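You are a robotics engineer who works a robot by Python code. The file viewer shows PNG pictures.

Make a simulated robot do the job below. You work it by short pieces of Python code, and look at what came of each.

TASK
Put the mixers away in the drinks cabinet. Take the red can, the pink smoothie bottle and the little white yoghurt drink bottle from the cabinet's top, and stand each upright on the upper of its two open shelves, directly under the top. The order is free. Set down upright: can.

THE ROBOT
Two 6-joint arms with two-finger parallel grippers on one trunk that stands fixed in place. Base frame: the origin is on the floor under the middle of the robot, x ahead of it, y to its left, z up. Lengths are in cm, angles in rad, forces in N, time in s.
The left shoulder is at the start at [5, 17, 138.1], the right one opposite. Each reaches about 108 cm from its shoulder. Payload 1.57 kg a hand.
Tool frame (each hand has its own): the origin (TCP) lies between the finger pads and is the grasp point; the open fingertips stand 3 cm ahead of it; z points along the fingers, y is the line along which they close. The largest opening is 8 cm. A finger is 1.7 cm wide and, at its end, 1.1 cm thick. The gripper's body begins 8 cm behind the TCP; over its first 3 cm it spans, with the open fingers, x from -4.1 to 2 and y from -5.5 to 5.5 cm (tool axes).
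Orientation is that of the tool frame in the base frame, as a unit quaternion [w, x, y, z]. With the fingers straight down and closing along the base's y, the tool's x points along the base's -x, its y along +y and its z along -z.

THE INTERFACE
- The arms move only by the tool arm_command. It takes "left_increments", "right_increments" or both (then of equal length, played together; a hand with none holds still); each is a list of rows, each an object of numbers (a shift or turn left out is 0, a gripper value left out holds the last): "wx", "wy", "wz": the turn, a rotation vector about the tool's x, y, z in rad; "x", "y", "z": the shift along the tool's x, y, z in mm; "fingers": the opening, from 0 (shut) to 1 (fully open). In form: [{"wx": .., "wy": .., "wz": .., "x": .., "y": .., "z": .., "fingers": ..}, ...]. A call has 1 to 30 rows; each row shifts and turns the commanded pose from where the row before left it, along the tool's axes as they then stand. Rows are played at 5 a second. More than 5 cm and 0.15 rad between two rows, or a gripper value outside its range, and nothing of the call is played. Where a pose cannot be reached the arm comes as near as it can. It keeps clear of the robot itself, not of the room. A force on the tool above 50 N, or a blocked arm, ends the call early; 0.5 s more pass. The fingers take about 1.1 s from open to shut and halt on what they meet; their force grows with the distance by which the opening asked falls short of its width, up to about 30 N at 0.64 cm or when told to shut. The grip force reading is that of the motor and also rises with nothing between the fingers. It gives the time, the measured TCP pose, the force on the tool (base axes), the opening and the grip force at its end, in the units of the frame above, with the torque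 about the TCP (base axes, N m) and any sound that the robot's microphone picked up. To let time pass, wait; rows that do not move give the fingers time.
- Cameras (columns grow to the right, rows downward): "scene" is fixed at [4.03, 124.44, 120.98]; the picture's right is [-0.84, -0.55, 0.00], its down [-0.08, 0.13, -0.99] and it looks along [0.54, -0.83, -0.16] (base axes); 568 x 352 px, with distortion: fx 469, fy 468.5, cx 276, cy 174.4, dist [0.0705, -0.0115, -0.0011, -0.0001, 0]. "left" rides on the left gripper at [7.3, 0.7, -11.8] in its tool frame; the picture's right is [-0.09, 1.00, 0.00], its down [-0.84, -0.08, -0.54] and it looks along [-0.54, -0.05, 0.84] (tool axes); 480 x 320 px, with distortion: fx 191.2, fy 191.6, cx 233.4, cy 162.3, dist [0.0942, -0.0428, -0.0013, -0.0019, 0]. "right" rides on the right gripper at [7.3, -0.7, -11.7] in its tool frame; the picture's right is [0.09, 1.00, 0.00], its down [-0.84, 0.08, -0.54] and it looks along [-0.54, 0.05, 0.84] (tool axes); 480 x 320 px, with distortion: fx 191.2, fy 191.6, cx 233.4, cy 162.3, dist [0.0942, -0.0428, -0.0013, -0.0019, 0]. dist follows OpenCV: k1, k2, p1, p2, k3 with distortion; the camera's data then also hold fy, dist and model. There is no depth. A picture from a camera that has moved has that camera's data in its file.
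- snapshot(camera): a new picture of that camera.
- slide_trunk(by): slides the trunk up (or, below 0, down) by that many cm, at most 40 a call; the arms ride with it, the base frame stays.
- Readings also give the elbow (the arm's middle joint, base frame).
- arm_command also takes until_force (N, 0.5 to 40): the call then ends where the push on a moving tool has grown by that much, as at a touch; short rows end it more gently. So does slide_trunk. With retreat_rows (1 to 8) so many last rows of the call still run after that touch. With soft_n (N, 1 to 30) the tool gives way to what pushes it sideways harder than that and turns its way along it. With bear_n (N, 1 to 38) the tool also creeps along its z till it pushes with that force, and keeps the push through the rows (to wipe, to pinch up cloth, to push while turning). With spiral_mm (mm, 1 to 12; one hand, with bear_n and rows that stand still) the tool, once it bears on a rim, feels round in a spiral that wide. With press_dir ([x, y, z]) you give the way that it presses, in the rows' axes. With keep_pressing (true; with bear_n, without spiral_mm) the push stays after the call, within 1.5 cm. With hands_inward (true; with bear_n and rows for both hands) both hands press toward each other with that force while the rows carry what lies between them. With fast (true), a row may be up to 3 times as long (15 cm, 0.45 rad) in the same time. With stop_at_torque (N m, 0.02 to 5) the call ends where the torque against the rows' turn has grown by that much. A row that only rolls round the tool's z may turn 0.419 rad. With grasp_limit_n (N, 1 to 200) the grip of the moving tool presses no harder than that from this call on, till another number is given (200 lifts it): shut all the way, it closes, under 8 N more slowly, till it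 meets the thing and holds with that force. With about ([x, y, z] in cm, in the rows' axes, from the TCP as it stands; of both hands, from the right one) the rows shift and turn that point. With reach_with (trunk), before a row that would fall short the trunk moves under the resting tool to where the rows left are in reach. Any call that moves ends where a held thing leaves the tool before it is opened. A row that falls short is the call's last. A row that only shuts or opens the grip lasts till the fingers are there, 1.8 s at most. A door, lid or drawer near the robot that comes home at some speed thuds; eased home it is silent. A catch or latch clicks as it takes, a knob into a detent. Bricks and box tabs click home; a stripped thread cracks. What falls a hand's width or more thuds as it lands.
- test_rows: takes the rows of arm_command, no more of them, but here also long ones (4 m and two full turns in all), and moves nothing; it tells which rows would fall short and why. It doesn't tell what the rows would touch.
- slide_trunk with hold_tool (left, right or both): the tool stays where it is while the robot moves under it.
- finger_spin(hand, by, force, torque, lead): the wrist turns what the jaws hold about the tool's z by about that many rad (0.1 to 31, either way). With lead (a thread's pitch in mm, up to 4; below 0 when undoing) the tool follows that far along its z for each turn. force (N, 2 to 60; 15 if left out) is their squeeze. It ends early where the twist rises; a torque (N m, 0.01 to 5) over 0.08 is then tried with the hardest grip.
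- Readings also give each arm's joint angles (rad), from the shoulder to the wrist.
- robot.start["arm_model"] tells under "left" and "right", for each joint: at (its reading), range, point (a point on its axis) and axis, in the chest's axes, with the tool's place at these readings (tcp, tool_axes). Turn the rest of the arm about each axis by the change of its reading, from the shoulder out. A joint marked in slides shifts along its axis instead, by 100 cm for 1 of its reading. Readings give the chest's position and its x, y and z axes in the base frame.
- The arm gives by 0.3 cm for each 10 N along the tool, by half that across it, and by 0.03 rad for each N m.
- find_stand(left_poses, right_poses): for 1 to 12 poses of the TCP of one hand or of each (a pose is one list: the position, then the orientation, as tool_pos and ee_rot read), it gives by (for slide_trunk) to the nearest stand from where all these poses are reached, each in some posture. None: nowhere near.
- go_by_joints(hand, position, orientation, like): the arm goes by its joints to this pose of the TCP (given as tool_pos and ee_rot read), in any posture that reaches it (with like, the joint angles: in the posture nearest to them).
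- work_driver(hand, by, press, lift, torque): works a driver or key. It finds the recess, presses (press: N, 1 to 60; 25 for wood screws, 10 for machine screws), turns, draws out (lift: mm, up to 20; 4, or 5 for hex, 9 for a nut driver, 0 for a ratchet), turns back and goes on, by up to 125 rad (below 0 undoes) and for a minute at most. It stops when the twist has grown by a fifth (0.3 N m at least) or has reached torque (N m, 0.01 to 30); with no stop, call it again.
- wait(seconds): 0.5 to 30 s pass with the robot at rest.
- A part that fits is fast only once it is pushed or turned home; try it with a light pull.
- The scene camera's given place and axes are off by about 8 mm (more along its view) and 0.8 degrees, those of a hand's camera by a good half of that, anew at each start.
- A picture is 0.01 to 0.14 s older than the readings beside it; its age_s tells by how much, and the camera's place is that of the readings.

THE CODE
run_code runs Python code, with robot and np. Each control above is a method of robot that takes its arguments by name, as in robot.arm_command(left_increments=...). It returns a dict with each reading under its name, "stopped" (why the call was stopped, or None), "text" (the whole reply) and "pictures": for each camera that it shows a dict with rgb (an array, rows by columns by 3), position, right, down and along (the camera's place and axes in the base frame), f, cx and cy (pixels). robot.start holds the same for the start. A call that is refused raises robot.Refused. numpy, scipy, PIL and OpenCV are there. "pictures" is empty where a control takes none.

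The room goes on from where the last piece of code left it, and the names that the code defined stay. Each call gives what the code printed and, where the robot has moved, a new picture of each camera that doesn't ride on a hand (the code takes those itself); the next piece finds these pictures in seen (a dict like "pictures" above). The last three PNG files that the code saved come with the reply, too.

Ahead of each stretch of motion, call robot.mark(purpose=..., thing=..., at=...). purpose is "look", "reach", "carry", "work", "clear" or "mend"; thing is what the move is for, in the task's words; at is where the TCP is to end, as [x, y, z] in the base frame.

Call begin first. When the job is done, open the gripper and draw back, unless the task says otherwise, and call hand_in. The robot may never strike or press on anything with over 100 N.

Request:
begin()

```text
The code runs in /workdir/runs/start0.
time_s: 0.0
left_tool_pos: [79.48, 17.05, 115.97]
left_ee_rot: [0.0, 0.0, 1.0, 0.0]
left_ft_force: [0.8, -0.2, -0.2]
left_ft_torque: [0.03, 0.01, 0.03]
left_gripper_width: 8.0
left_gripper_force: 0.0
left_joint angles: [0.0, 0.0, 0.171, 0.171, 0.0, -1.571, 0.0]
left_elbow: [69.23, 16.78, 138.32]
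right_tool_pos: [73.68, -22.84, 115.98]
right_ee_rot: [-0.001, 0.0, 1.0, 0.001]
right_ft_force: [0.4, -0.7, -0.7]
right_ft_torque: [0.0, -0.02, -0.04]
right_gripper_width: 7.97
right_gripper_force: 0.0
right_joint angles: [0.086, 0.0, 0.131, 0.157, 0.0, -1.571, -0.086]
right_elbow: [63.64, -22.24, 138.07]
trunk travel left (down, up): [-88.6, 8.4]
chest position: [0.18, -0.09, 138.03]
chest axes: [[1.0, 0.0, -0.0009], [0.0, 1.0, 0.0001], [0.0009, -0.0001, 1.0]]
at 0 s; pictures: scene
```

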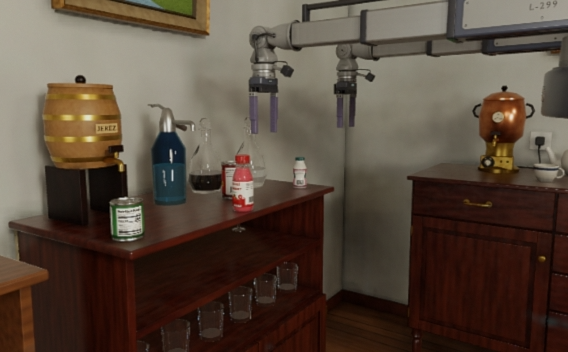

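```python
from PIL import Image
import json
print(robot.start.keys())
print(robot.start['arm_model'])
def save(p,name,scale=2):
    im=Image.fromarray(p['rgb']); im=im.resize((im.width*scale,im.height*scale),Image.LANCZOS); im.save(name)
P={}
for c in ['scene','left','right']:
    r=robot.snapshot(camera=c); p=r['pictures'][c]; P[c+'0']=p
    print({k:v for k,v in p.items() if k!='rgb'})
    save(p,c+'0.png',3 if c=='scene' else 3)
```

```text
dict_keys(['stopped', 'text', 'time_s', 'left_tool_pos', 'left_ee_rot', 'left_ft_force', 'left_ft_torque', 'left_gripper_width', 'left_gripper_force', 'left_joint angles', 'left_elbow', 'right_tool_pos', 'right_ee_rot', 'right_ft_force', 'right_ft_torque', 'right_gripper_width', 'right_gripper_force', 'right_joint angles', 'right_elbow', 'trunk travel left (down, up)', 'chest position', 'chest axes', 'pictures', 'arm_model'])
{'left': {'at': [-0.00017, 0.0, 0.17122, 0.17122, -0.00052, -1.57045, 0.0007], 'range': [[-1.8675, 1.8675], [0.0, 0.0], [0.0, 0.24435], [0.0, 0.24435], [-2.86234, 2.86234], [-2.00713, 2.00713], [-3.00197, 3.00197]], 'point': [[4.89, 17.01, -10.93], [4.88, 17.01, 0.07], [50.01, 17.01, 0.11], [69.13, 17.01, 0.13], [69.13, 17.01, 0.13], [79.13, 17.0, 0.14], [79.14, 17.01, -6.36]], 'axis': [[-0.0009, 0.0001, 1.0], [0.0, 0.0, 0.0], [1.0, -0.0001, 0.0009], [1.0, -0.0001, 0.0009], [-1.0, 0.0001, -0.0009], [-0.0001, -1.0, -0.0004], [-0.0012, -0.0004, 1.0]], 'slides': [False, False, True, True, False, False, False], 'tcp': [79.16, 17.01, -21.87], 'tool_axes': [[-1.0, -0.0005, -0.0012], [-0.0005, 1.0, 0.0004], [0.0012, 0.0004, -1.0]]}, 'right': {'at': [0.08604, 0.0, 0.1309, 0.15795, 0.0, -1.5708, -0.08604], 'range': [[-1.8675, 1.8675], [0.0, 0.0], [0.0, 0.24435], [0.0, 0.24435], [-2.86234, 2.86234], [-2.00713, 2.00713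], [-3.00197, 3.00197]], 'point': [[4.89, -16.99, -10.93], [4.88, -16.99, 0.07], [45.82, -20.52, 0.11], [63.55, -22.05, 0.12], [63.55, -22.05, 0.12], [73.51, -22.91, 0.13], [73.52, -22.91, -6.37]], 'axis': [[0.0009, -0.0001, -1.0], [0.0, 0.0, 0.0], [0.9963, -0.086, 0.0009], [0.9963, -0.086, 0.0009], [0.9963, -0.086, 0.0009], [-0.086, -0.9963, 0.0001], [0.0008, -0.0001, -1.0]], 'slides': [False, False, True, True, False, False, False], 'tcp': [73.53, -22.91, -21.87], 'tool_axes': [[-1.0, 0.0, -0.0008], [0.0, 1.0, -0.0001], [0.0008, -0.0001, -1.0]]}}
{'position': array([  4.03, 124.44, 120.98]), 'right': array([-0.8384, -0.5451,  0.    ]), 'down': array([-0.0848,  0.1304, -0.9878]), 'along': array([ 0.5384, -0.8282, -0.1555]), 'f': 469.0, 'cx': 276.0, 'cy': 174.4, 'fy': 468.5, 'dist': array([ 0.0705, -0.0115, -0.0011, -0.0001,  0.    ]), 'model': 'radial', 'age_s': 0.096}
{'position': array([ 72.05,  17.69, 127.76]), 'right': array([9.180e-02, 9.958e-01, 6.000e-04]), 'down': array([ 0.8368, -0.0774,  0.5421]), 'along': array([ 0.5399, -0.0492, -0.8403]), 'f': 191.2, 'cx': 233.4, 'cy': 162.3, 'fy': 191.6, 'dist': array([ 0.0942, -0.0428, -0.0013, -0.0019,  0.    ]), 'model': 'radial', 'age_s': 0.078}
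{'position': array([ 66.45, -23.66, 127.79]), 'right': array([-9.190e-02,  9.958e-01, -9.000e-04]), 'down': array([0.837 , 0.0777, 0.5416]), 'along': array([ 0.5394,  0.049 , -0.8407]), 'f': 191.2, 'cx': 233.4, 'cy': 162.3, 'fy': 191.6, 'dist': array([ 0.0942, -0.0428, -0.0013, -0.0019,  0.    ]), 'model': 'radial', 'age_s': 0.093}
at 0 s; pictures: scene0.png, left0.png, right0.png
```

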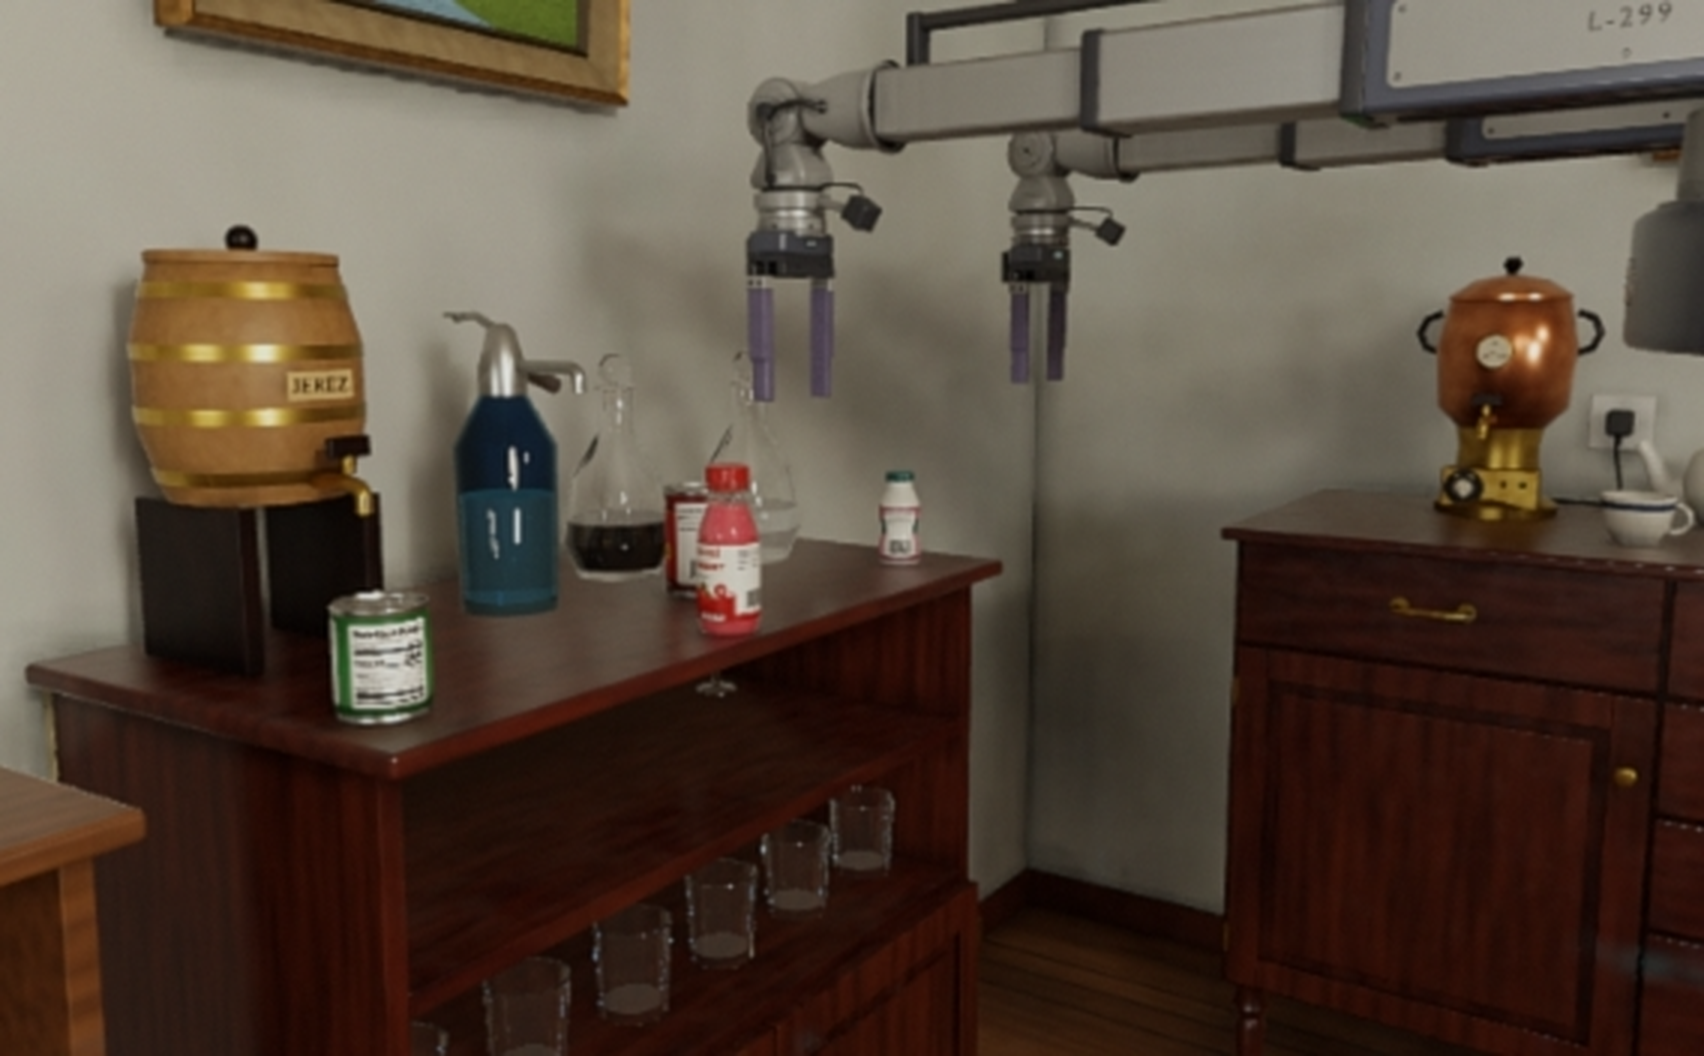

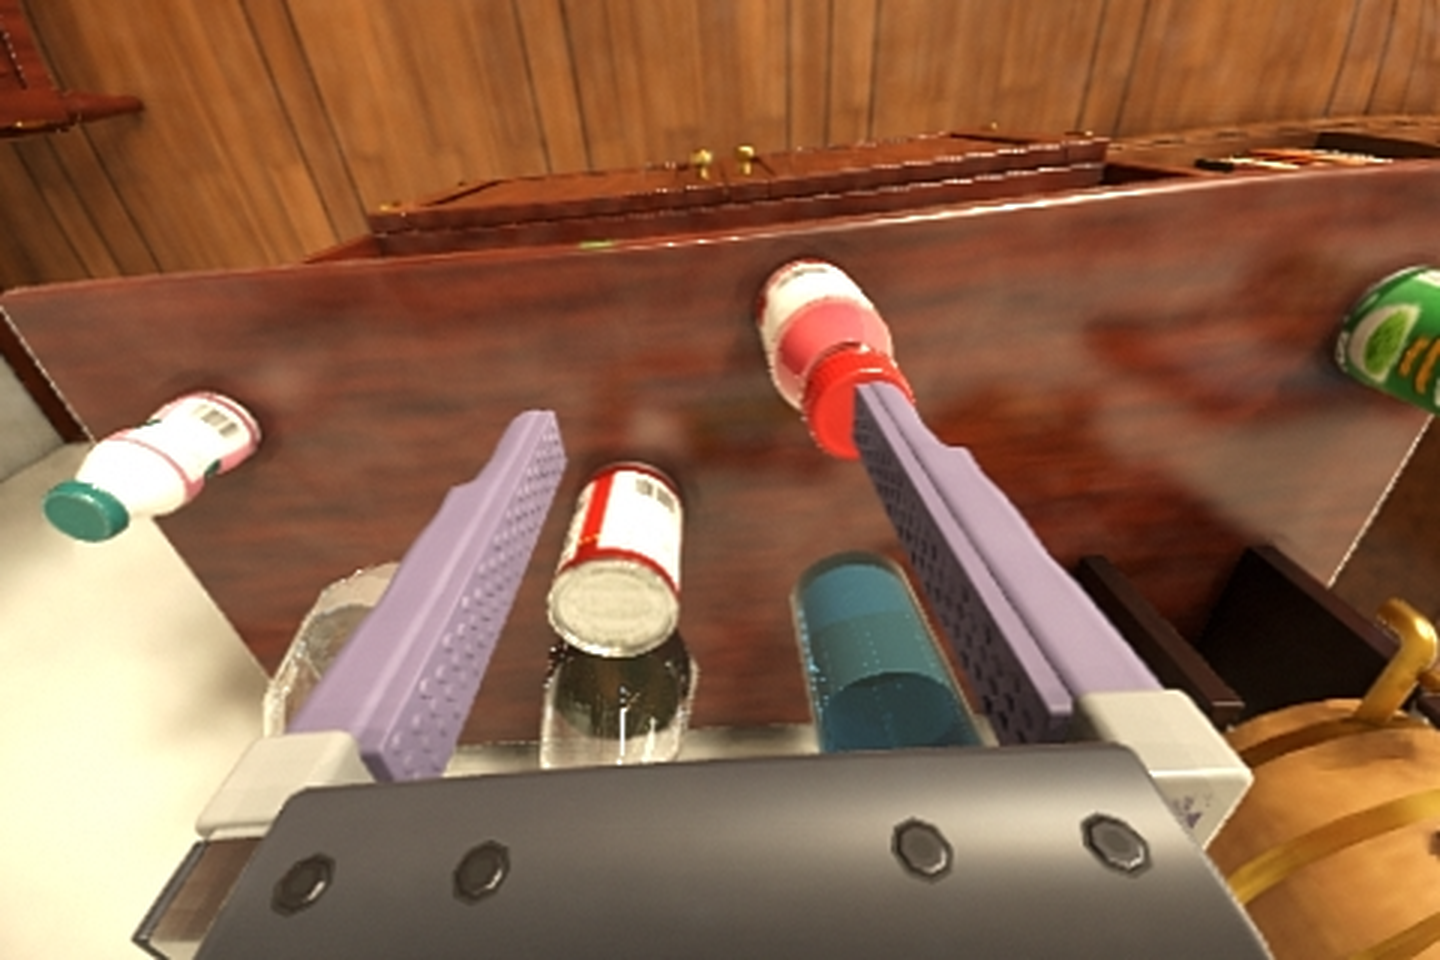

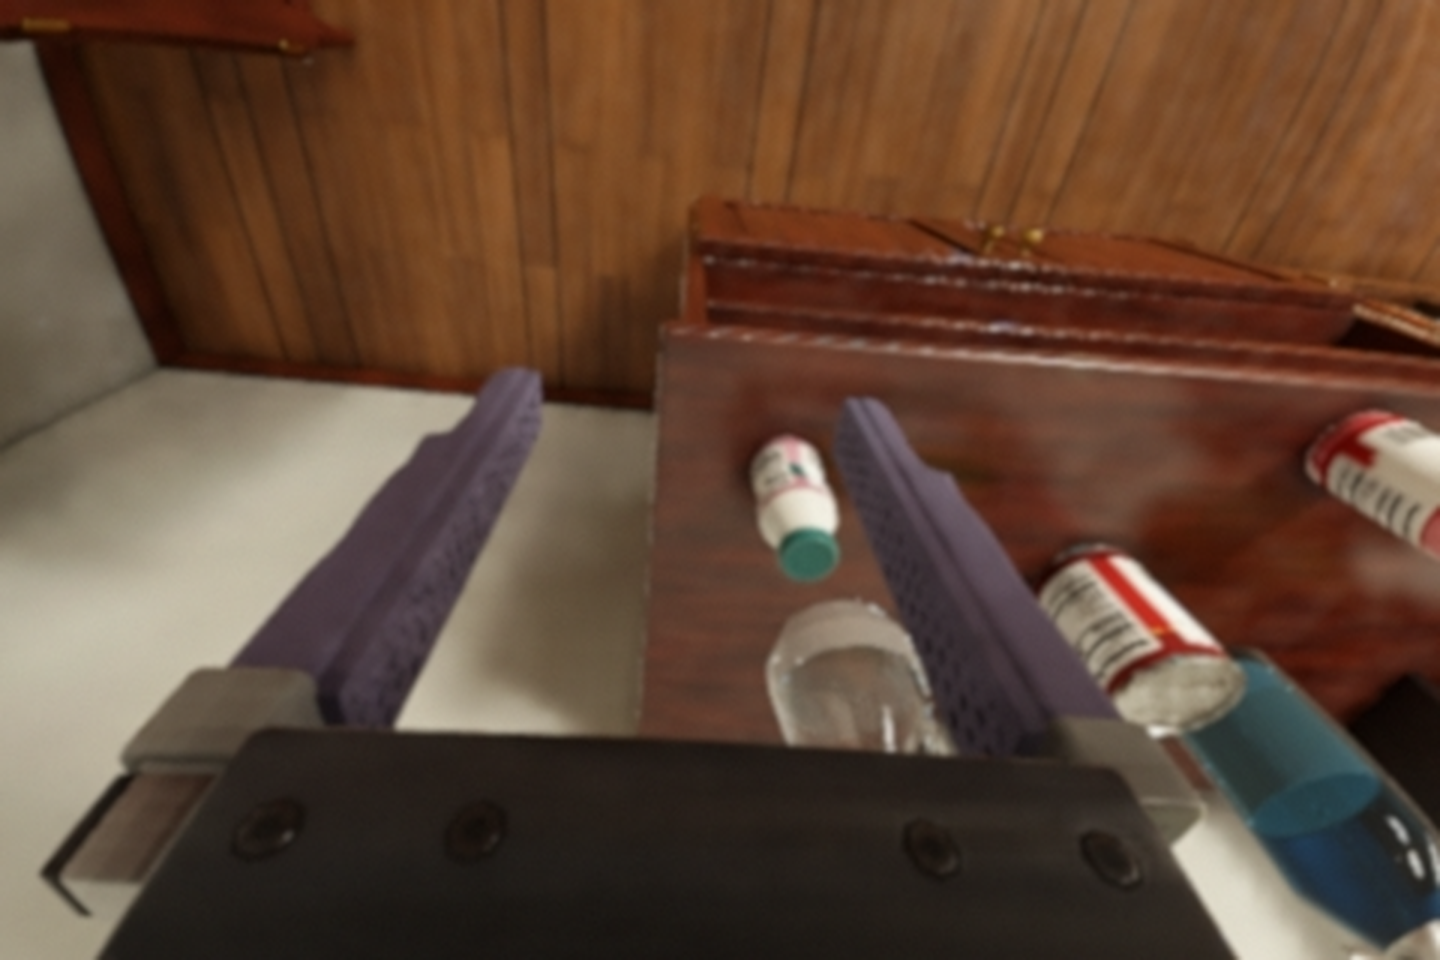

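```python
import cv2
from scipy.spatial.transform import Rotation as Rot
def KD(p):
    return np.array([[p['f'],0,p['cx']],[0,p['fy'],p['cy']],[0,0,1.]]),np.array(p['dist'],float)
def ray(p,u,v):
    K,D=KD(p)
    n=cv2.undistortPointsIter(np.array([[[u,v]]],float),K,D,None,None,(3,100,1e-9))[0,0]
    d=n[0]*p['right']+n[1]*p['down']+p['along']
    return np.array(p['position'],float),d/np.linalg.norm(d)
def proj(p,X):
    X=np.atleast_2d(np.array(X,float))-p['position']
    C=np.stack([X@p['right'],X@p['down'],X@p['along']],1)
    K,D=KD(p)
    return cv2.projectPoints(C,np.zeros(3),np.zeros(3),K,D)[0][:,0]
def tri(obs):
    A=np.zeros((3,3));b=np.zeros(3);R=[]
    for p,u,v in obs:
        o,d=ray(p,u,v);M=np.eye(3)-np.outer(d,d);A+=M;b+=M@o;R.append((o,M))
    X=np.linalg.solve(A,b)
    return X.round(2),[round(float(np.linalg.norm(M@(X-o))),2) for o,M in R]
def onplane(p,u,v,ax,val):
    o,d=ray(p,u,v);return (o+d*(val-o[ax])/d[ax]).round(2)
def s3(p,u,v,s=3): return (p,(u+.5)/s-.5,(v+.5)/s-.5)
S,L,Rr=P['scene0'],P['left0'],P['right0']
print('corner',tri([s3(S,1000,563),s3(L,3,293),s3(Rr,665,325)]))
print('yog cap',tri([s3(S,900,473),s3(L,83,513),s3(Rr,808,557)]))
print('can top',tri([s3(S,697,487),s3(L,613,607),s3(Rr,1180,692)]))
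print('smoothie cap',tri([s3(S,727,466),s3(L,857,412)]))
def crop(p,box,name,s=8,gamma=1.0):
    a=p['rgb'].astype(float)/255
    a=(a**gamma*255).astype(np.uint8)
    im=Image.fromarray(a).crop(box); im=im.resize((im.width*s,im.height*s),Image.BICUBIC); im.save(name)
crop(S,(200,130,350,260),'a.png',8,0.7)
crop(S,(90,180,350,352),'b.png',5,0.5)
```

```text
corner (array([ 77.8 , -25.3 ,  90.41]), [0.72, 0.36, 0.45])
yog cap (array([ 86.62, -15.97, 101.92]), [1.1, 0.6, 0.56])
can top (array([ 95.49,  10.02, 102.4 ]), [0.69, 0.66, 0.08])
smoothie cap (array([ 82.01,  22.64, 106.56]), [0.65, 0.65])
at 0 s; pictures: a.png, b.png
```

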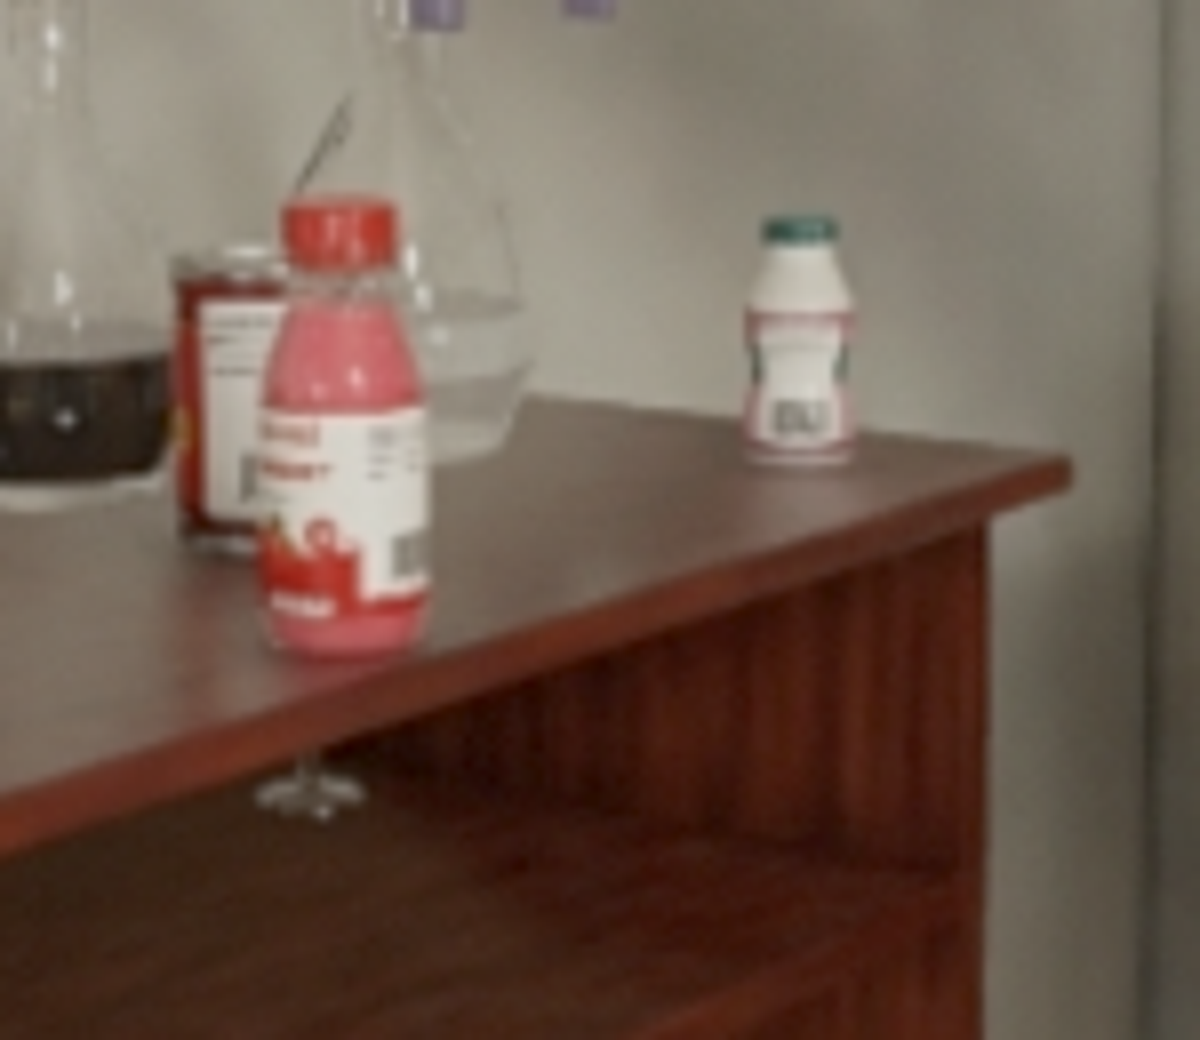

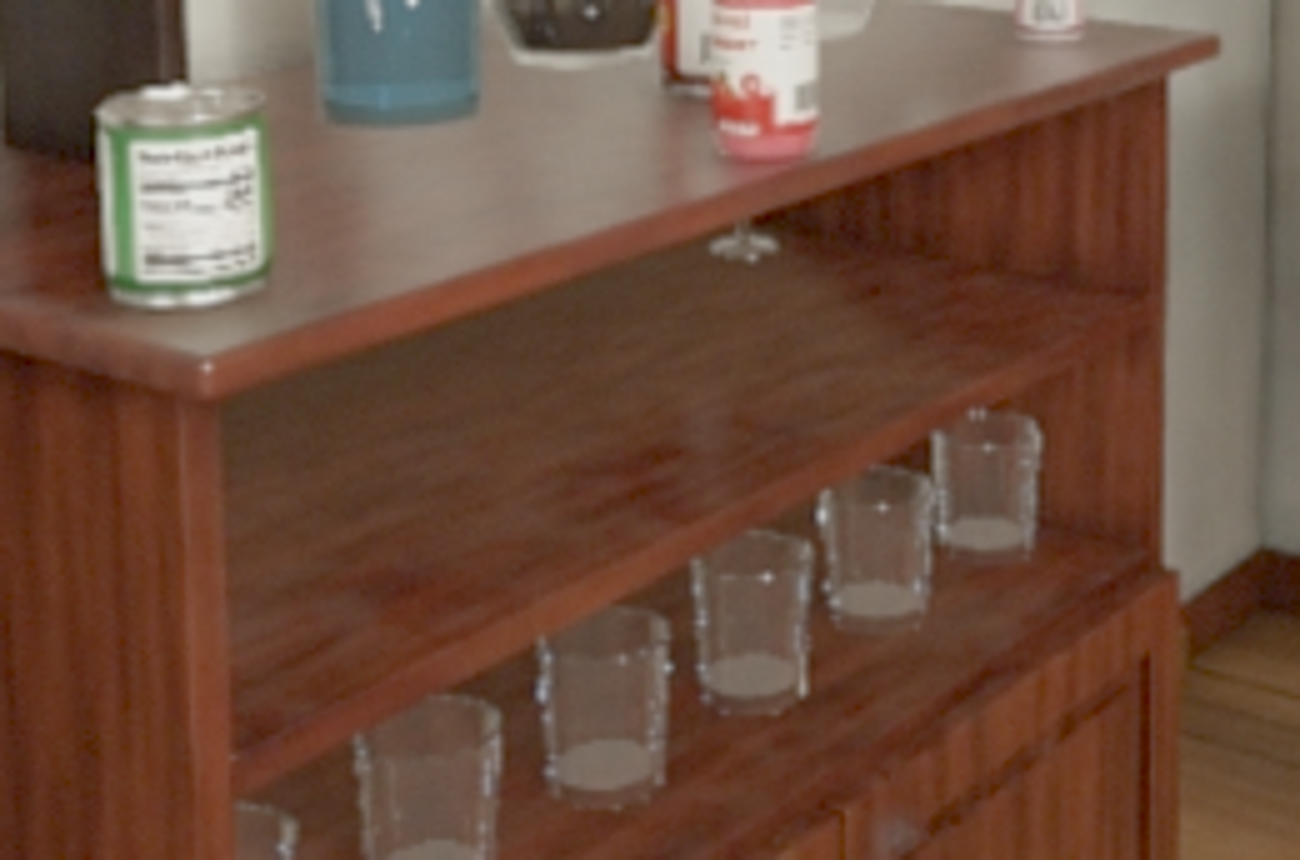

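```python
def avg(c,n=6):
    ps=[robot.snapshot(camera=c)['pictures'][c] for i in range(n)]
    p=dict(ps[-1]); p['rgb']=np.mean([q['rgb'].astype(float) for q in ps],0).round().astype(np.uint8); return p
S=avg('scene');L=avg('left',3);Rr=avg('right',3)
for c in ([79.48,17.05+4.55,112.97],[79.48,17.05-4.55,112.97],[73.68,-22.84+4.55,112.98],[73.68,-22.84-4.55,112.98]):
    print(proj(S,c), (proj(S,c)-[230,60]+.5)*8)
crop(S,(230,60,380,150),'a.png',8,0.8)
crop(L,(0,60,160,220),'b.png',7,0.8)
crop(L,(160,60,320,240),'c.png',6,0.8)
for y in (4,-4):
    print(proj(L,[79.48,17.05+y,112.97])*3+1,proj(Rr,[73.68,-22.84+y,112.97])*3+1)
```

```text
[[249.39360561 130.47623381]] [[159.14884484 567.80987051]]
[[268.19032534 128.80868433]] [[309.52260269 554.46947464]]
[[334.11168438 124.68562426]] [[836.89347508 521.48499408]]
[[345.65609959 123.546977  ]] [[929.24879674 512.37581599]]
[[843.6783322  414.60807963]] [[845.35458827 432.08713572]]
[[564.34649706 437.81034871]] [[564.88600516 408.38520875]]
at 0 s; pictures: a.png, b.png, c.png
```

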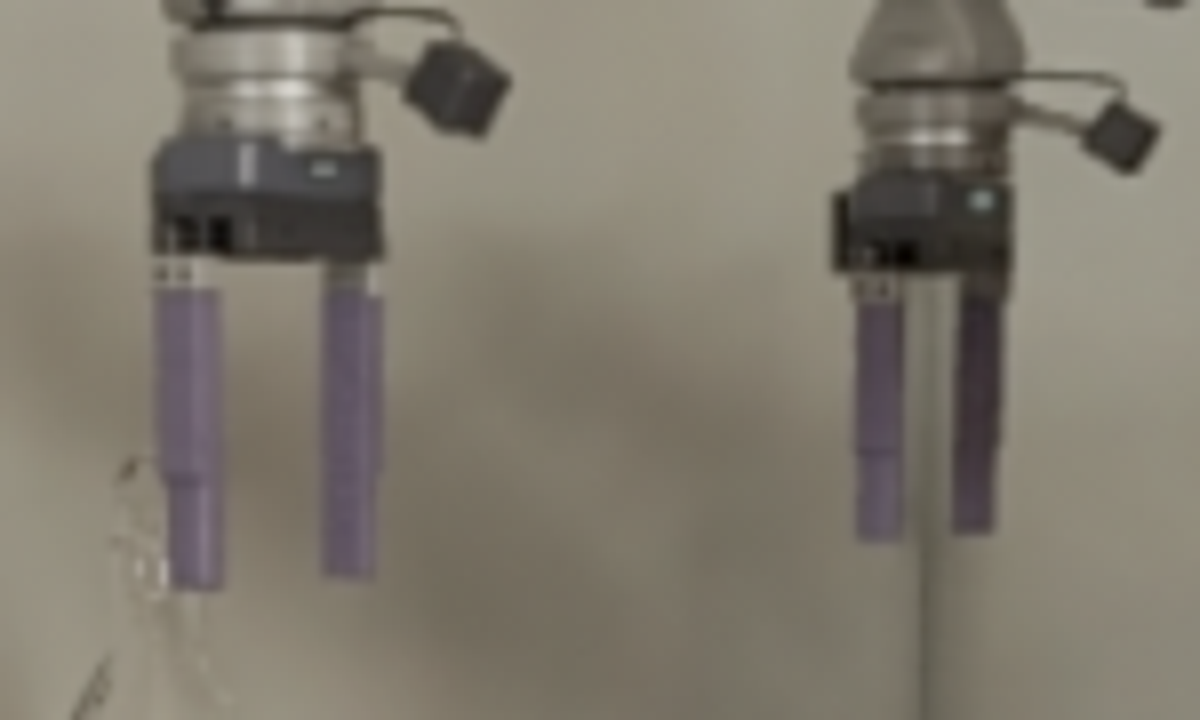

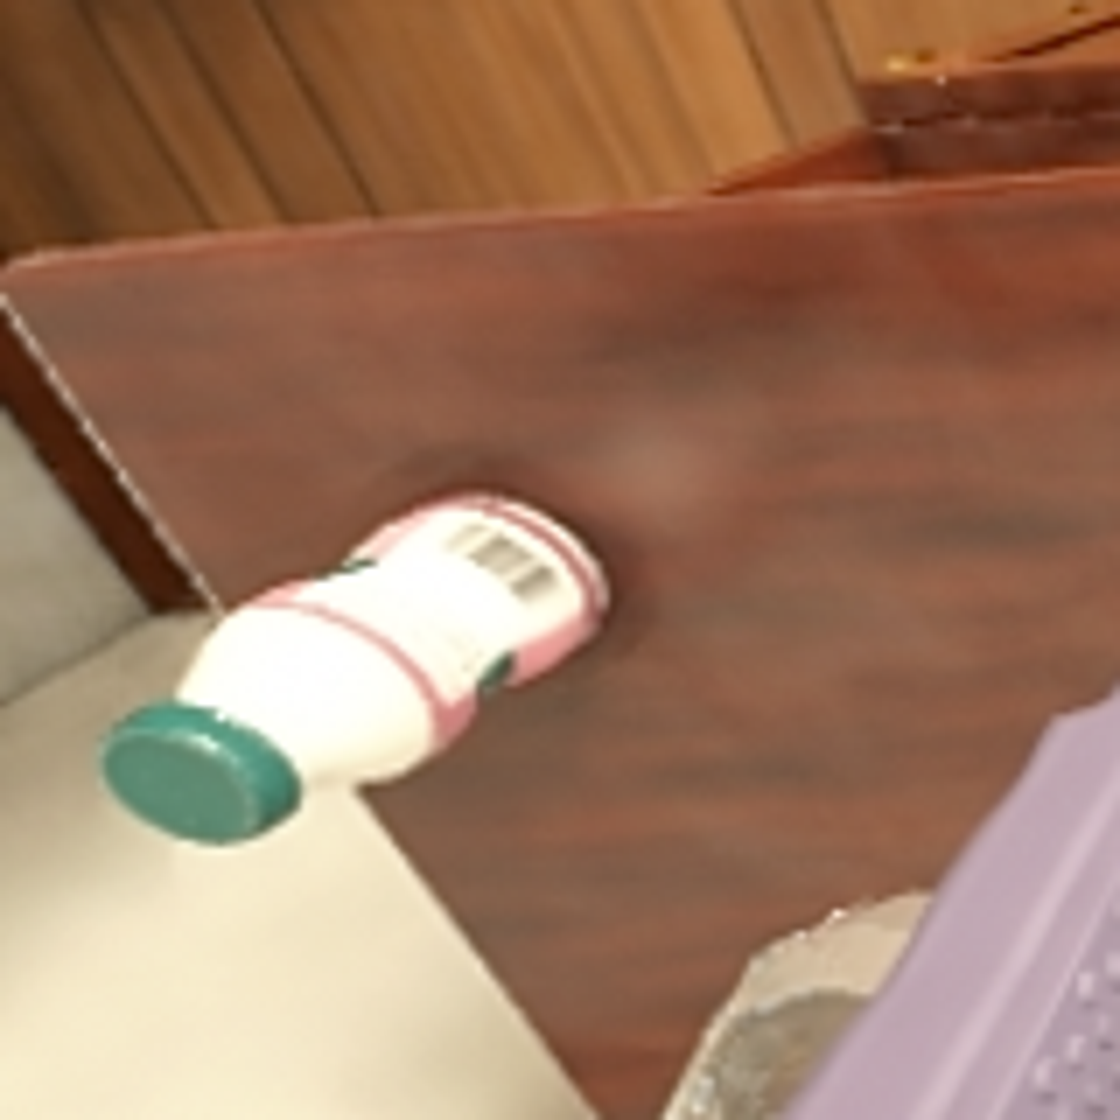

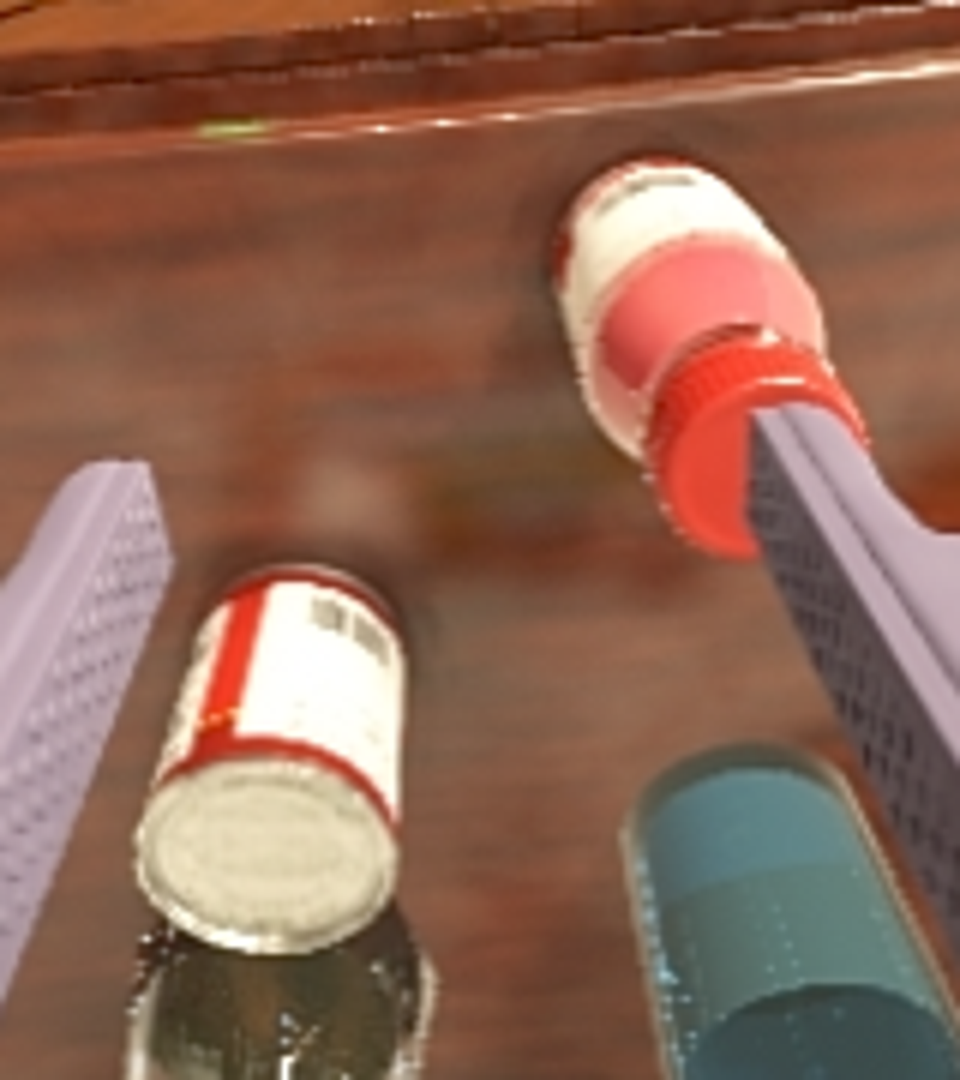

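```python
crop(Rr,(200,50,400,210),'a.png',7,0.7)
crop(Rr,(330,90,480,260),'b.png',7,0.7)
crop(L,(100,20,400,100),'c.png',5,0.7)
```

```text
at 0 s; pictures: a.png, b.png, c.png
```

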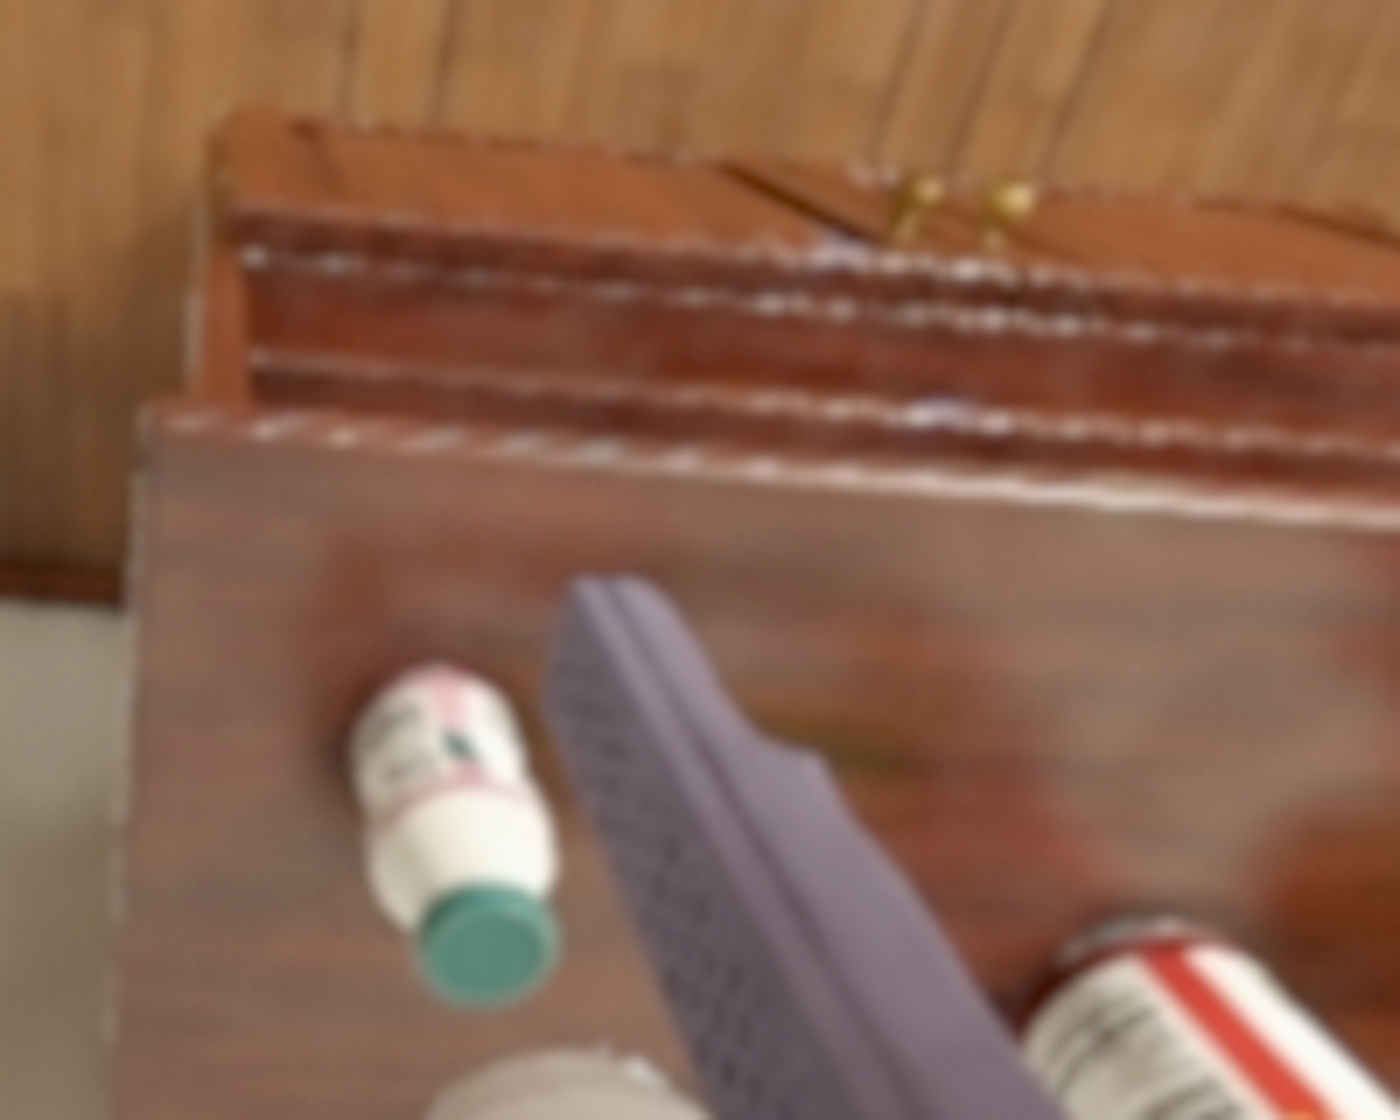

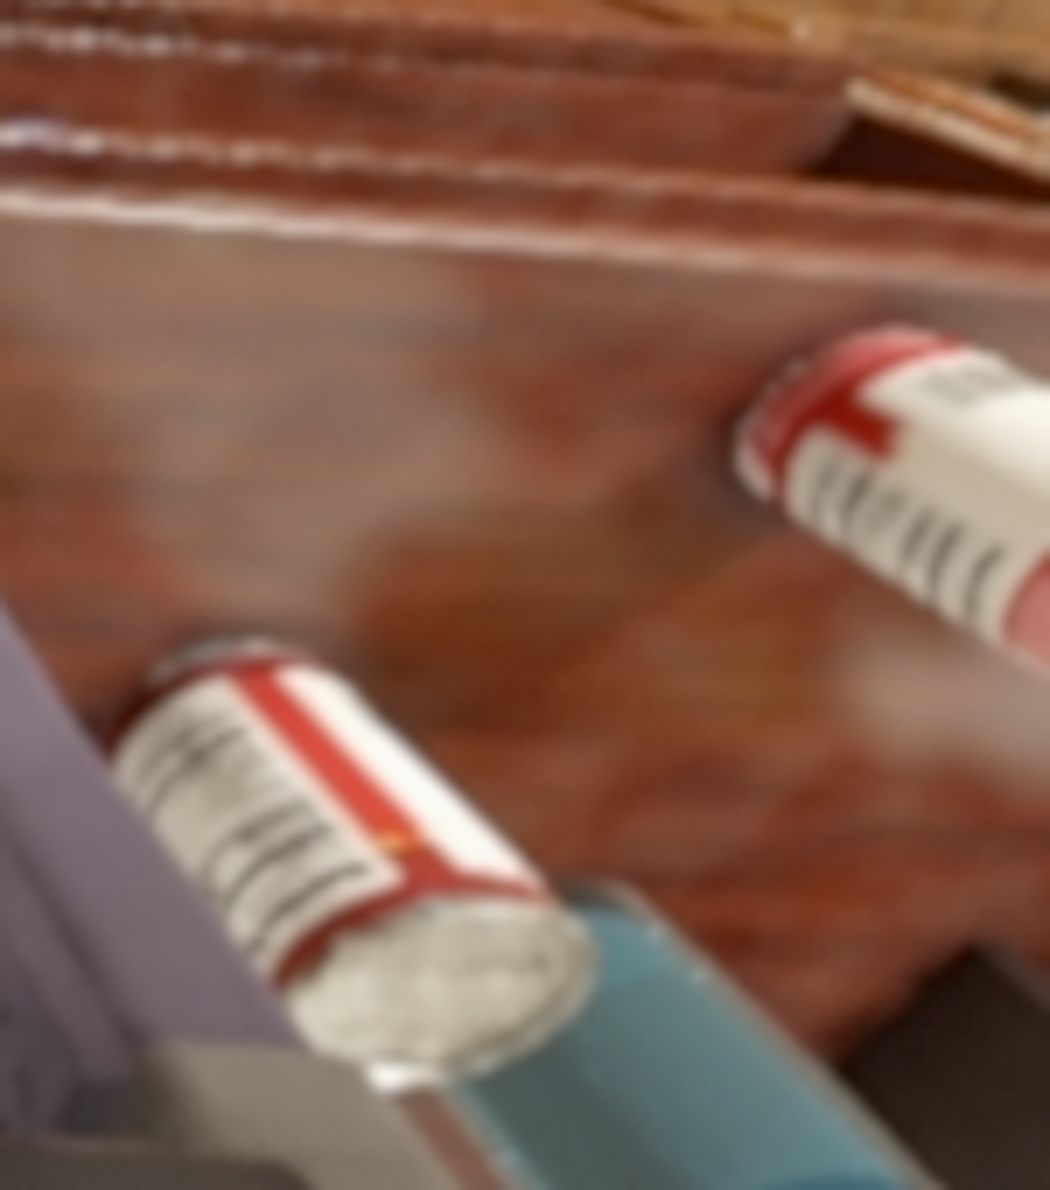

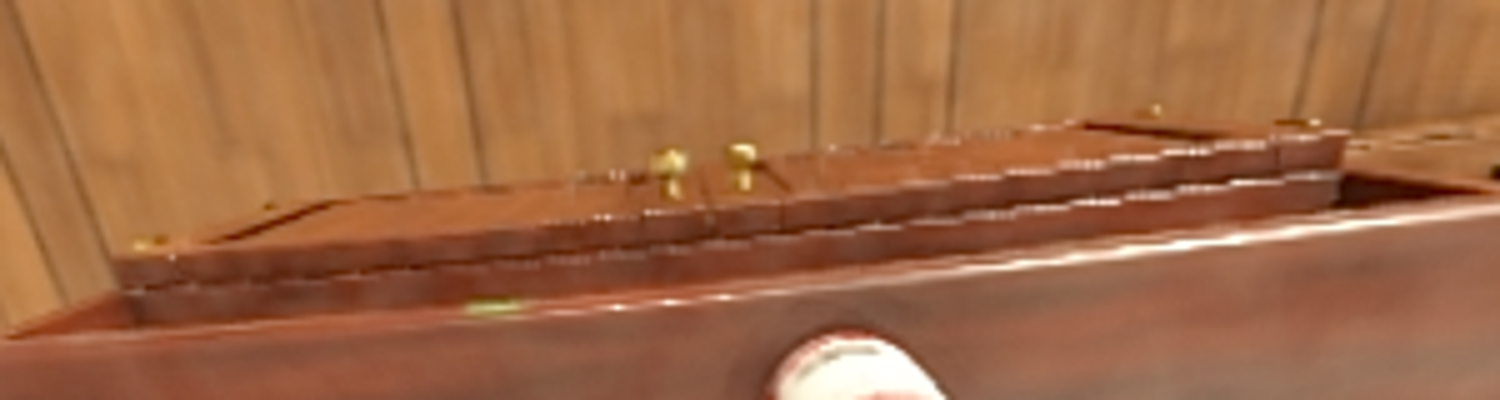

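```python
from scipy.optimize import least_squares
def px(u,v,s,ox,oy): return np.array([(u+.5)/s-.5+ox,(v+.5)/s-.5+oy])
def adj(p,d):
    q=dict(p); B=np.stack([p['right'],p['down'],p['along']],1)
    B2=B@Rot.from_rotvec(d[3:]).as_matrix()
    q['position']=p['position']+B@d[:3]; q['right'],q['down'],q['along']=B2.T
    return q
Sa=lambda u,v:px(u,v,8,200,130); Sb=lambda u,v:px(u,v,5,90,180); Sf=lambda u,v:px(u,v,8,230,60); S3=lambda u,v:px(u,v,3,0,0)
Lb=lambda u,v:px(u,v,7,0,60); Lc=lambda u,v:px(u,v,6,160,60); Ld=lambda u,v:px(u,v,5,100,20)
Ra=lambda u,v:px(u,v,7,200,50); Rb=lambda u,v:px(u,v,7,330,90)
names=dict(zt=90.4,xf=77.8,yr=-25.3,yl=60,th=0,xb=118,zs=70,xs=81,ysr=-20,ysl=55,zd=48,xd=79,ydr=-22,ydl=57,
  yx=86.6,yy=-16,yz=102,cx=95.5,cy=10,cz=102,sx=82,sy=22.6,sz=106.5,kx=77,ky1=14,ky2=20,kz=40,zl=48,xl=81)
keys=list(names)
def lineres(p,A,B,uv):
    # pixel distance from uv to the projected 3D line
    o,d=ray(p,*uv); n=np.cross(A-o,B-o); n/=np.linalg.norm(n); return np.array([n@d*p['f']])
def res(x,verbose=False):
    cs,cl,cr=adj(S,x[:6]),adj(L,x[6:12]),adj(Rr,x[12:18]); g=dict(zip(keys,x[18:]))
    th=g['th']
    def W(a,b,c):
        return np.array([78+(a-78)*np.cos(th)-(b-17)*np.sin(th),17+(a-78)*np.sin(th)+(b-17)*np.cos(th),c])
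    r=[x[:3]/[.5,.5,.8],x[3:6]/.009,x[6:9]/.3,x[9:12]/.006,x[12:15]/.3,x[15:18]/.006]
    def pt(c,X,uv,s=.6): r.append((proj(c,X)[0]-uv)/s)
    def ln(c,A,B,uv,s=.6): r.append(lineres(c,A,B,uv)/s)
    for X,uv in zip(([79.48,17.05+4.6,112.97],[79.48,17.05-4.6,112.97],[73.68,-22.84+4.6,112.98],[73.68,-22.84-4.6,112.98]),((197,589),(348,577),(879,541),(974,533))): pt(cs,X,Sf(*uv),.5)
    FR=W(g['xf'],g['yr'],g['zt']);FL=W(g['xf'],g['yl'],g['zt']);BL=W(g['xb'],g['yl'],g['zt']);BR=W(g['xb'],g['yr'],g['zt'])
    pt(cs,FR,Sa(1072,453));pt(cl,FR,Lb(-5,268),1.5);pt(cr,FR,Ra(148,410),1)
    pt(cs,FL,Sb(207,365));pt(cs,BL,S3(25,665),1);pt(cs,BR,Sa(520,395),3)
    for uv in (Lb(560,212),Lb(1100,175),Lc(450,122),Lc(930,68),S3(1400,167)): ln(cl,FR,FL,uv)
    for uv in (Ra(680,460),Ra(1250,508),Rb(700,255)): ln(cr,FR,FL,uv)
    for uv in (Lb(100,440),Lb(480,950)): ln(cl,FR,BR,uv)
    for uv in (Ra(135,560),Ra(112,1000)): ln(cr,FR,BR,uv)
    for uv in (S3(1430,420),S3(1335,580)): ln(cl,FL,BL,uv,1)
    for uv in (S3(480,743),S3(750,726)): ln(cl,BR,BL,uv,1)
    SR=W(g['xs'],g['ysr'],g['zs']);SL=W(g['xs'],g['ysl'],g['zs'])
    pt(cs,SR,Sb(1143,293),1);ln(cs,SR,SL,Sb(235,762),1);ln(cs,SR,SL,Sb(700,520),1)
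    pt(cr,SR,Ra(250,358));ln(cr,SR,SL,Ra(950,412));ln(cr,SR,SL,Rb(560,172))
    LR=W(g['xl'],g['ysr'],g['zl']);LL=W(g['xl'],g['ysl'],g['zl'])
    pt(cs,LR,Sb(1148,555),1.5);pt(cr,LR,Ra(245,257));pt(cl,LR,Ld(128,293));pt(cl,LL,Ld(1338,175));ln(cr,LR,LL,Ra(990,318));ln(cl,LR,LL,Ld(1000,208))
    DR=W(g['xd'],g['ydr'],g['zd']);DL=W(g['xd'],g['ydl'],g['zd'])
    pt(cs,DR,Sb(1178,572),1);pt(cl,DR,Ld(113,258),1);pt(cl,DL,Ld(1350,130));pt(cr,DR,Ra(210,207),1.2);ln(cr,DR,DL,Ra(970,268))
    pt(cl,W(g['kx'],g['ky1'],g['kz']),Ld(670,162));pt(cl,W(g['kx'],g['ky2'],g['kz']),Ld(741,155))
    pt(cr,W(g['kx'],g['ky1'],g['kz']),Ra(923,190));pt(cr,W(g['kx'],g['ky2'],g['kz']),Ra(1012,198))
    Y=[g['yx'],g['yy'],g['yz']];pt(cs,Y,Sa(799,218));pt(cl,Y,Lb(181,785));pt(cr,Y,Ra(487,953))
    pt(cs,[g['yx'],g['yy'],g['zt']],Sa(800,457),1)
    C=[g['cx'],g['cy'],g['cz']];pt(cl,C,Lc(267,856));pt(cr,C,Rb(440,988),1);pt(cs,C,Sa(262,260),2)
    M=[g['sx'],g['sy'],g['sz']];pt(cs,M,Sa(340,203));pt(cl,M,Lc(765,468),1);pt(cs,[g['sx'],g['sy'],g['zt']],Sa(345,643),1)
    if verbose:
        for i,a in enumerate(r): 
            if np.abs(a).max()>1.8: print(i,a.round(1))
    return np.concatenate(r)
x0=np.r_[np.zeros(18),[names[k] for k in keys]]
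sol=least_squares(res,x0,loss='soft_l1',f_scale=1.5)
res(sol.x,True)
sd=np.sqrt(np.diag(np.linalg.inv(sol.jac.T@sol.jac)))
print(sol.x[:18].round(4).reshape(3,6)); G=dict(zip(keys,sol.x[18:]))
print({k:(round(G[k],3),round(s,2)) for k,s in zip(keys,sd[18:])})
DC={'scene':sol.x[:6],'left':sol.x[6:12],'right':sol.x[12:18]}
```

```text
15 [-10.   -1.2]
32 [1.8 0.4]
[[-0.0103 -0.442   0.1182  0.0026 -0.0102 -0.0028]
 [ 0.0273  0.0264  0.2746 -0.0009 -0.     -0.0046]
 [ 0.1323  0.2556  0.0889 -0.0045  0.0047  0.0032]]
{'zt': (np.float64(91.548), np.float64(0.18)), 'xf': (np.float64(78.409), np.float64(0.22)), 'yr': (np.float64(-24.769), np.float64(0.34)), 'yl': (np.float64(64.732), np.float64(0.34)), 'th': (np.float64(-0.0), np.float64(0.0)), 'xb': (np.float64(123.764), np.float64(0.59)), 'zs': (np.float64(72.48), np.float64(0.35)), 'xs': (np.float64(81.812), np.float64(0.31)), 'ysr': (np.float64(-21.29), np.float64(0.41)), 'ysl': (np.float64(60.886), np.float64(0.54)), 'zd': (np.float64(51.283), np.float64(0.61)), 'xd': (np.float64(79.911), np.float64(0.36)), 'ydr': (np.float64(-22.701), np.float64(0.58)), 'ydl': (np.float64(62.085), np.float64(0.53)), 'yx': (np.float64(87.256), np.float64(0.22)), 'yy': (np.float64(-15.375), np.float64(0.29)), 'yz': (np.float64(102.6), np.float64(0.17)), 'cx': (np.float64(96.024), np.float64(0.33)), 'cy': (np.float64(10.366), np.float64(0.25)), 'cz': (np.float64(102.829), np.float64(0.28)), 'sx': (np.float64(82.582), np.float64(0.21)), 'sy': (np.float64(23.076), np.float64(0.24)), 'sz': (np.float64(106.997), np.float64(0.18)), 'kx': (np.float64(77.5), np.float64(0.37)), 'ky1': (np.float64(17.236), np.float64(0.35)), 'ky2': (np.float64(22.47), np.float64(0.36)), 'kz': (np.float64(43.417), np.float64(1.01)), 'zl': (np.float64(53.14), np.float64(0.58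)), 'xl': (np.float64(81.965), np.float64(0.34))}
at 0 s; pictures: none, as the robot has not moved
```

```python
Sc,Lc0,Rc0=adj(S,DC['scene']),adj(L,DC['left']),adj(Rr,DC['right'])
print('wine glass',onplane(Sc,*Sa(310,795),2,72.5))
print('top underside',onplane(Sc,*Sa(1072,490),0,78.4),onplane(Sc,*Sb(215,400),0,78.4), onplane(Sc,*Sa(560,635),0,78.4),onplane(Sc,*Sa(560,600),0,78.4))
for uv in ((403,92),(437,38),(512,82),(482,138),(457,20)): print('cam box',onplane(Sc,*Sf(*uv),1,17.7)-[79.48,17.05,115.97])
pts=[(137,850),(150,800),(200,765),(265,753),(340,772),(385,820),(399,865),(380,915),(290,955),(220,943),(160,902)]
Q=np.array([onplane(Lc0,*Lc(*uv),2,102.83) for uv in pts])
def circ(Q):
    s=least_squares(lambda c:np.hypot(Q[:,0]-c[0],Q[:,1]-c[1])-c[2],[*Q[:,:2].mean(0),3]);return s.x.round(2),s.fun.round(2)
print(circ(Q))
for dz in (10,30,60,100,300):
    r=robot.test_rows(left_increments=[{'z':dz}]); print(dz,r['text'])
r=robot.test_rows(left_increments=[{'z':50}]*4,right_increments=[{'z':50}]*4); print(r)
```

```text
wine glass [114.37 -15.08  72.5 ]
top underside [ 78.4  -24.6   89.92] [78.4  64.43 89.99] [78.4  15.92 91.04] [78.4  15.92 92.32]
cam box [-5.68  0.65 13.42]
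cam box [-7.    0.65 15.1 ]
cam box [-9.9   0.65 13.59]
cam box [-8.77  0.65 11.85]
cam box [-7.78  0.65 15.64]
(array([96.19, 10.4 ,  3.93]), array([-0.1 ,  0.02,  0.03,  0.11,  0.09, -0.15, -0.11,  0.03,  0.17,
        0.03, -0.11]))
10 left hand would fall short: row 1 (row 1: the arm can't take that pose from this posture; short by 1.0 cm and 0.0 rad; no clear posture reaches the last pose from here; with reach_with the robot looks for a place from which the rows are in reach)
30 left hand would fall short: row 1 (row 1: the arm can't take that pose from this posture; short by 3.0 cm and 0.0 rad; no clear posture reaches the last pose from here; with reach_with the robot looks for a place from which the rows are in reach)
60 left hand would fall short: row 1 (row 1: the arm can't take that pose from this posture; short by 6.0 cm and 0.0 rad; no clear posture reaches the last pose from here; with reach_with the robot looks for a place from which the rows are in reach)
100 left hand would fall short: row 1 (row 1: the arm can't take that pose from this posture; short by 10.0 cm and 0.0 rad; the last pose is in reach with the trunk moved by -10.0 cm; with reach_with the robot looks for a place from which the rows are in reach)
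300 left hand would fall short: row 1 (row 1: the arm can't take that pose from this posture; short by 30.0 cm and 0.0 rad; the last pose is in reach with the trunk moved by -30.0 cm; with reach_with the robot looks for a place from which the rows are in reach)
{'stopped': None, 'text': "left hand would fall short: row 1, 2, 3, 4 (row 1: the arm can't take that pose from this posture; short by 5.0 cm and 0.0 rad; the last pose is in reach with the trunk moved by -20.0 cm; with reach_with the robot looks for a place from which the rows are in reach)\nright hand would fall short: row 1, 2, 3, 4 (row 1: the arm can't take that pose from this posture; short by 5.0 cm and 0.0 rad; the last pose is in reach with the trunk moved by -20.0 cm; with reach_with the robot looks for a place from which the rows are in reach)", 'left hand would fall short': "row 1, 2, 3, 4 (row 1: the arm can't take that pose from this posture; short by 5.0 cm and 0.0 rad; the last pose is in reach with the trunk moved by -20.0 cm; with reach_with the robot looks for a place from which the rows are in reach)", 'right hand would fall short': "row 1, 2, 3, 4 (row 1: the arm can't take that pose from this posture; short by 5.0 cm and 0.0 rad; the last pose is in reach with the trunk moved by -20.0 cm; with reach_with the robot looks for a place from which the rows are in reach)", 'pictures': {}}
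at 0 s; pictures: scene
```

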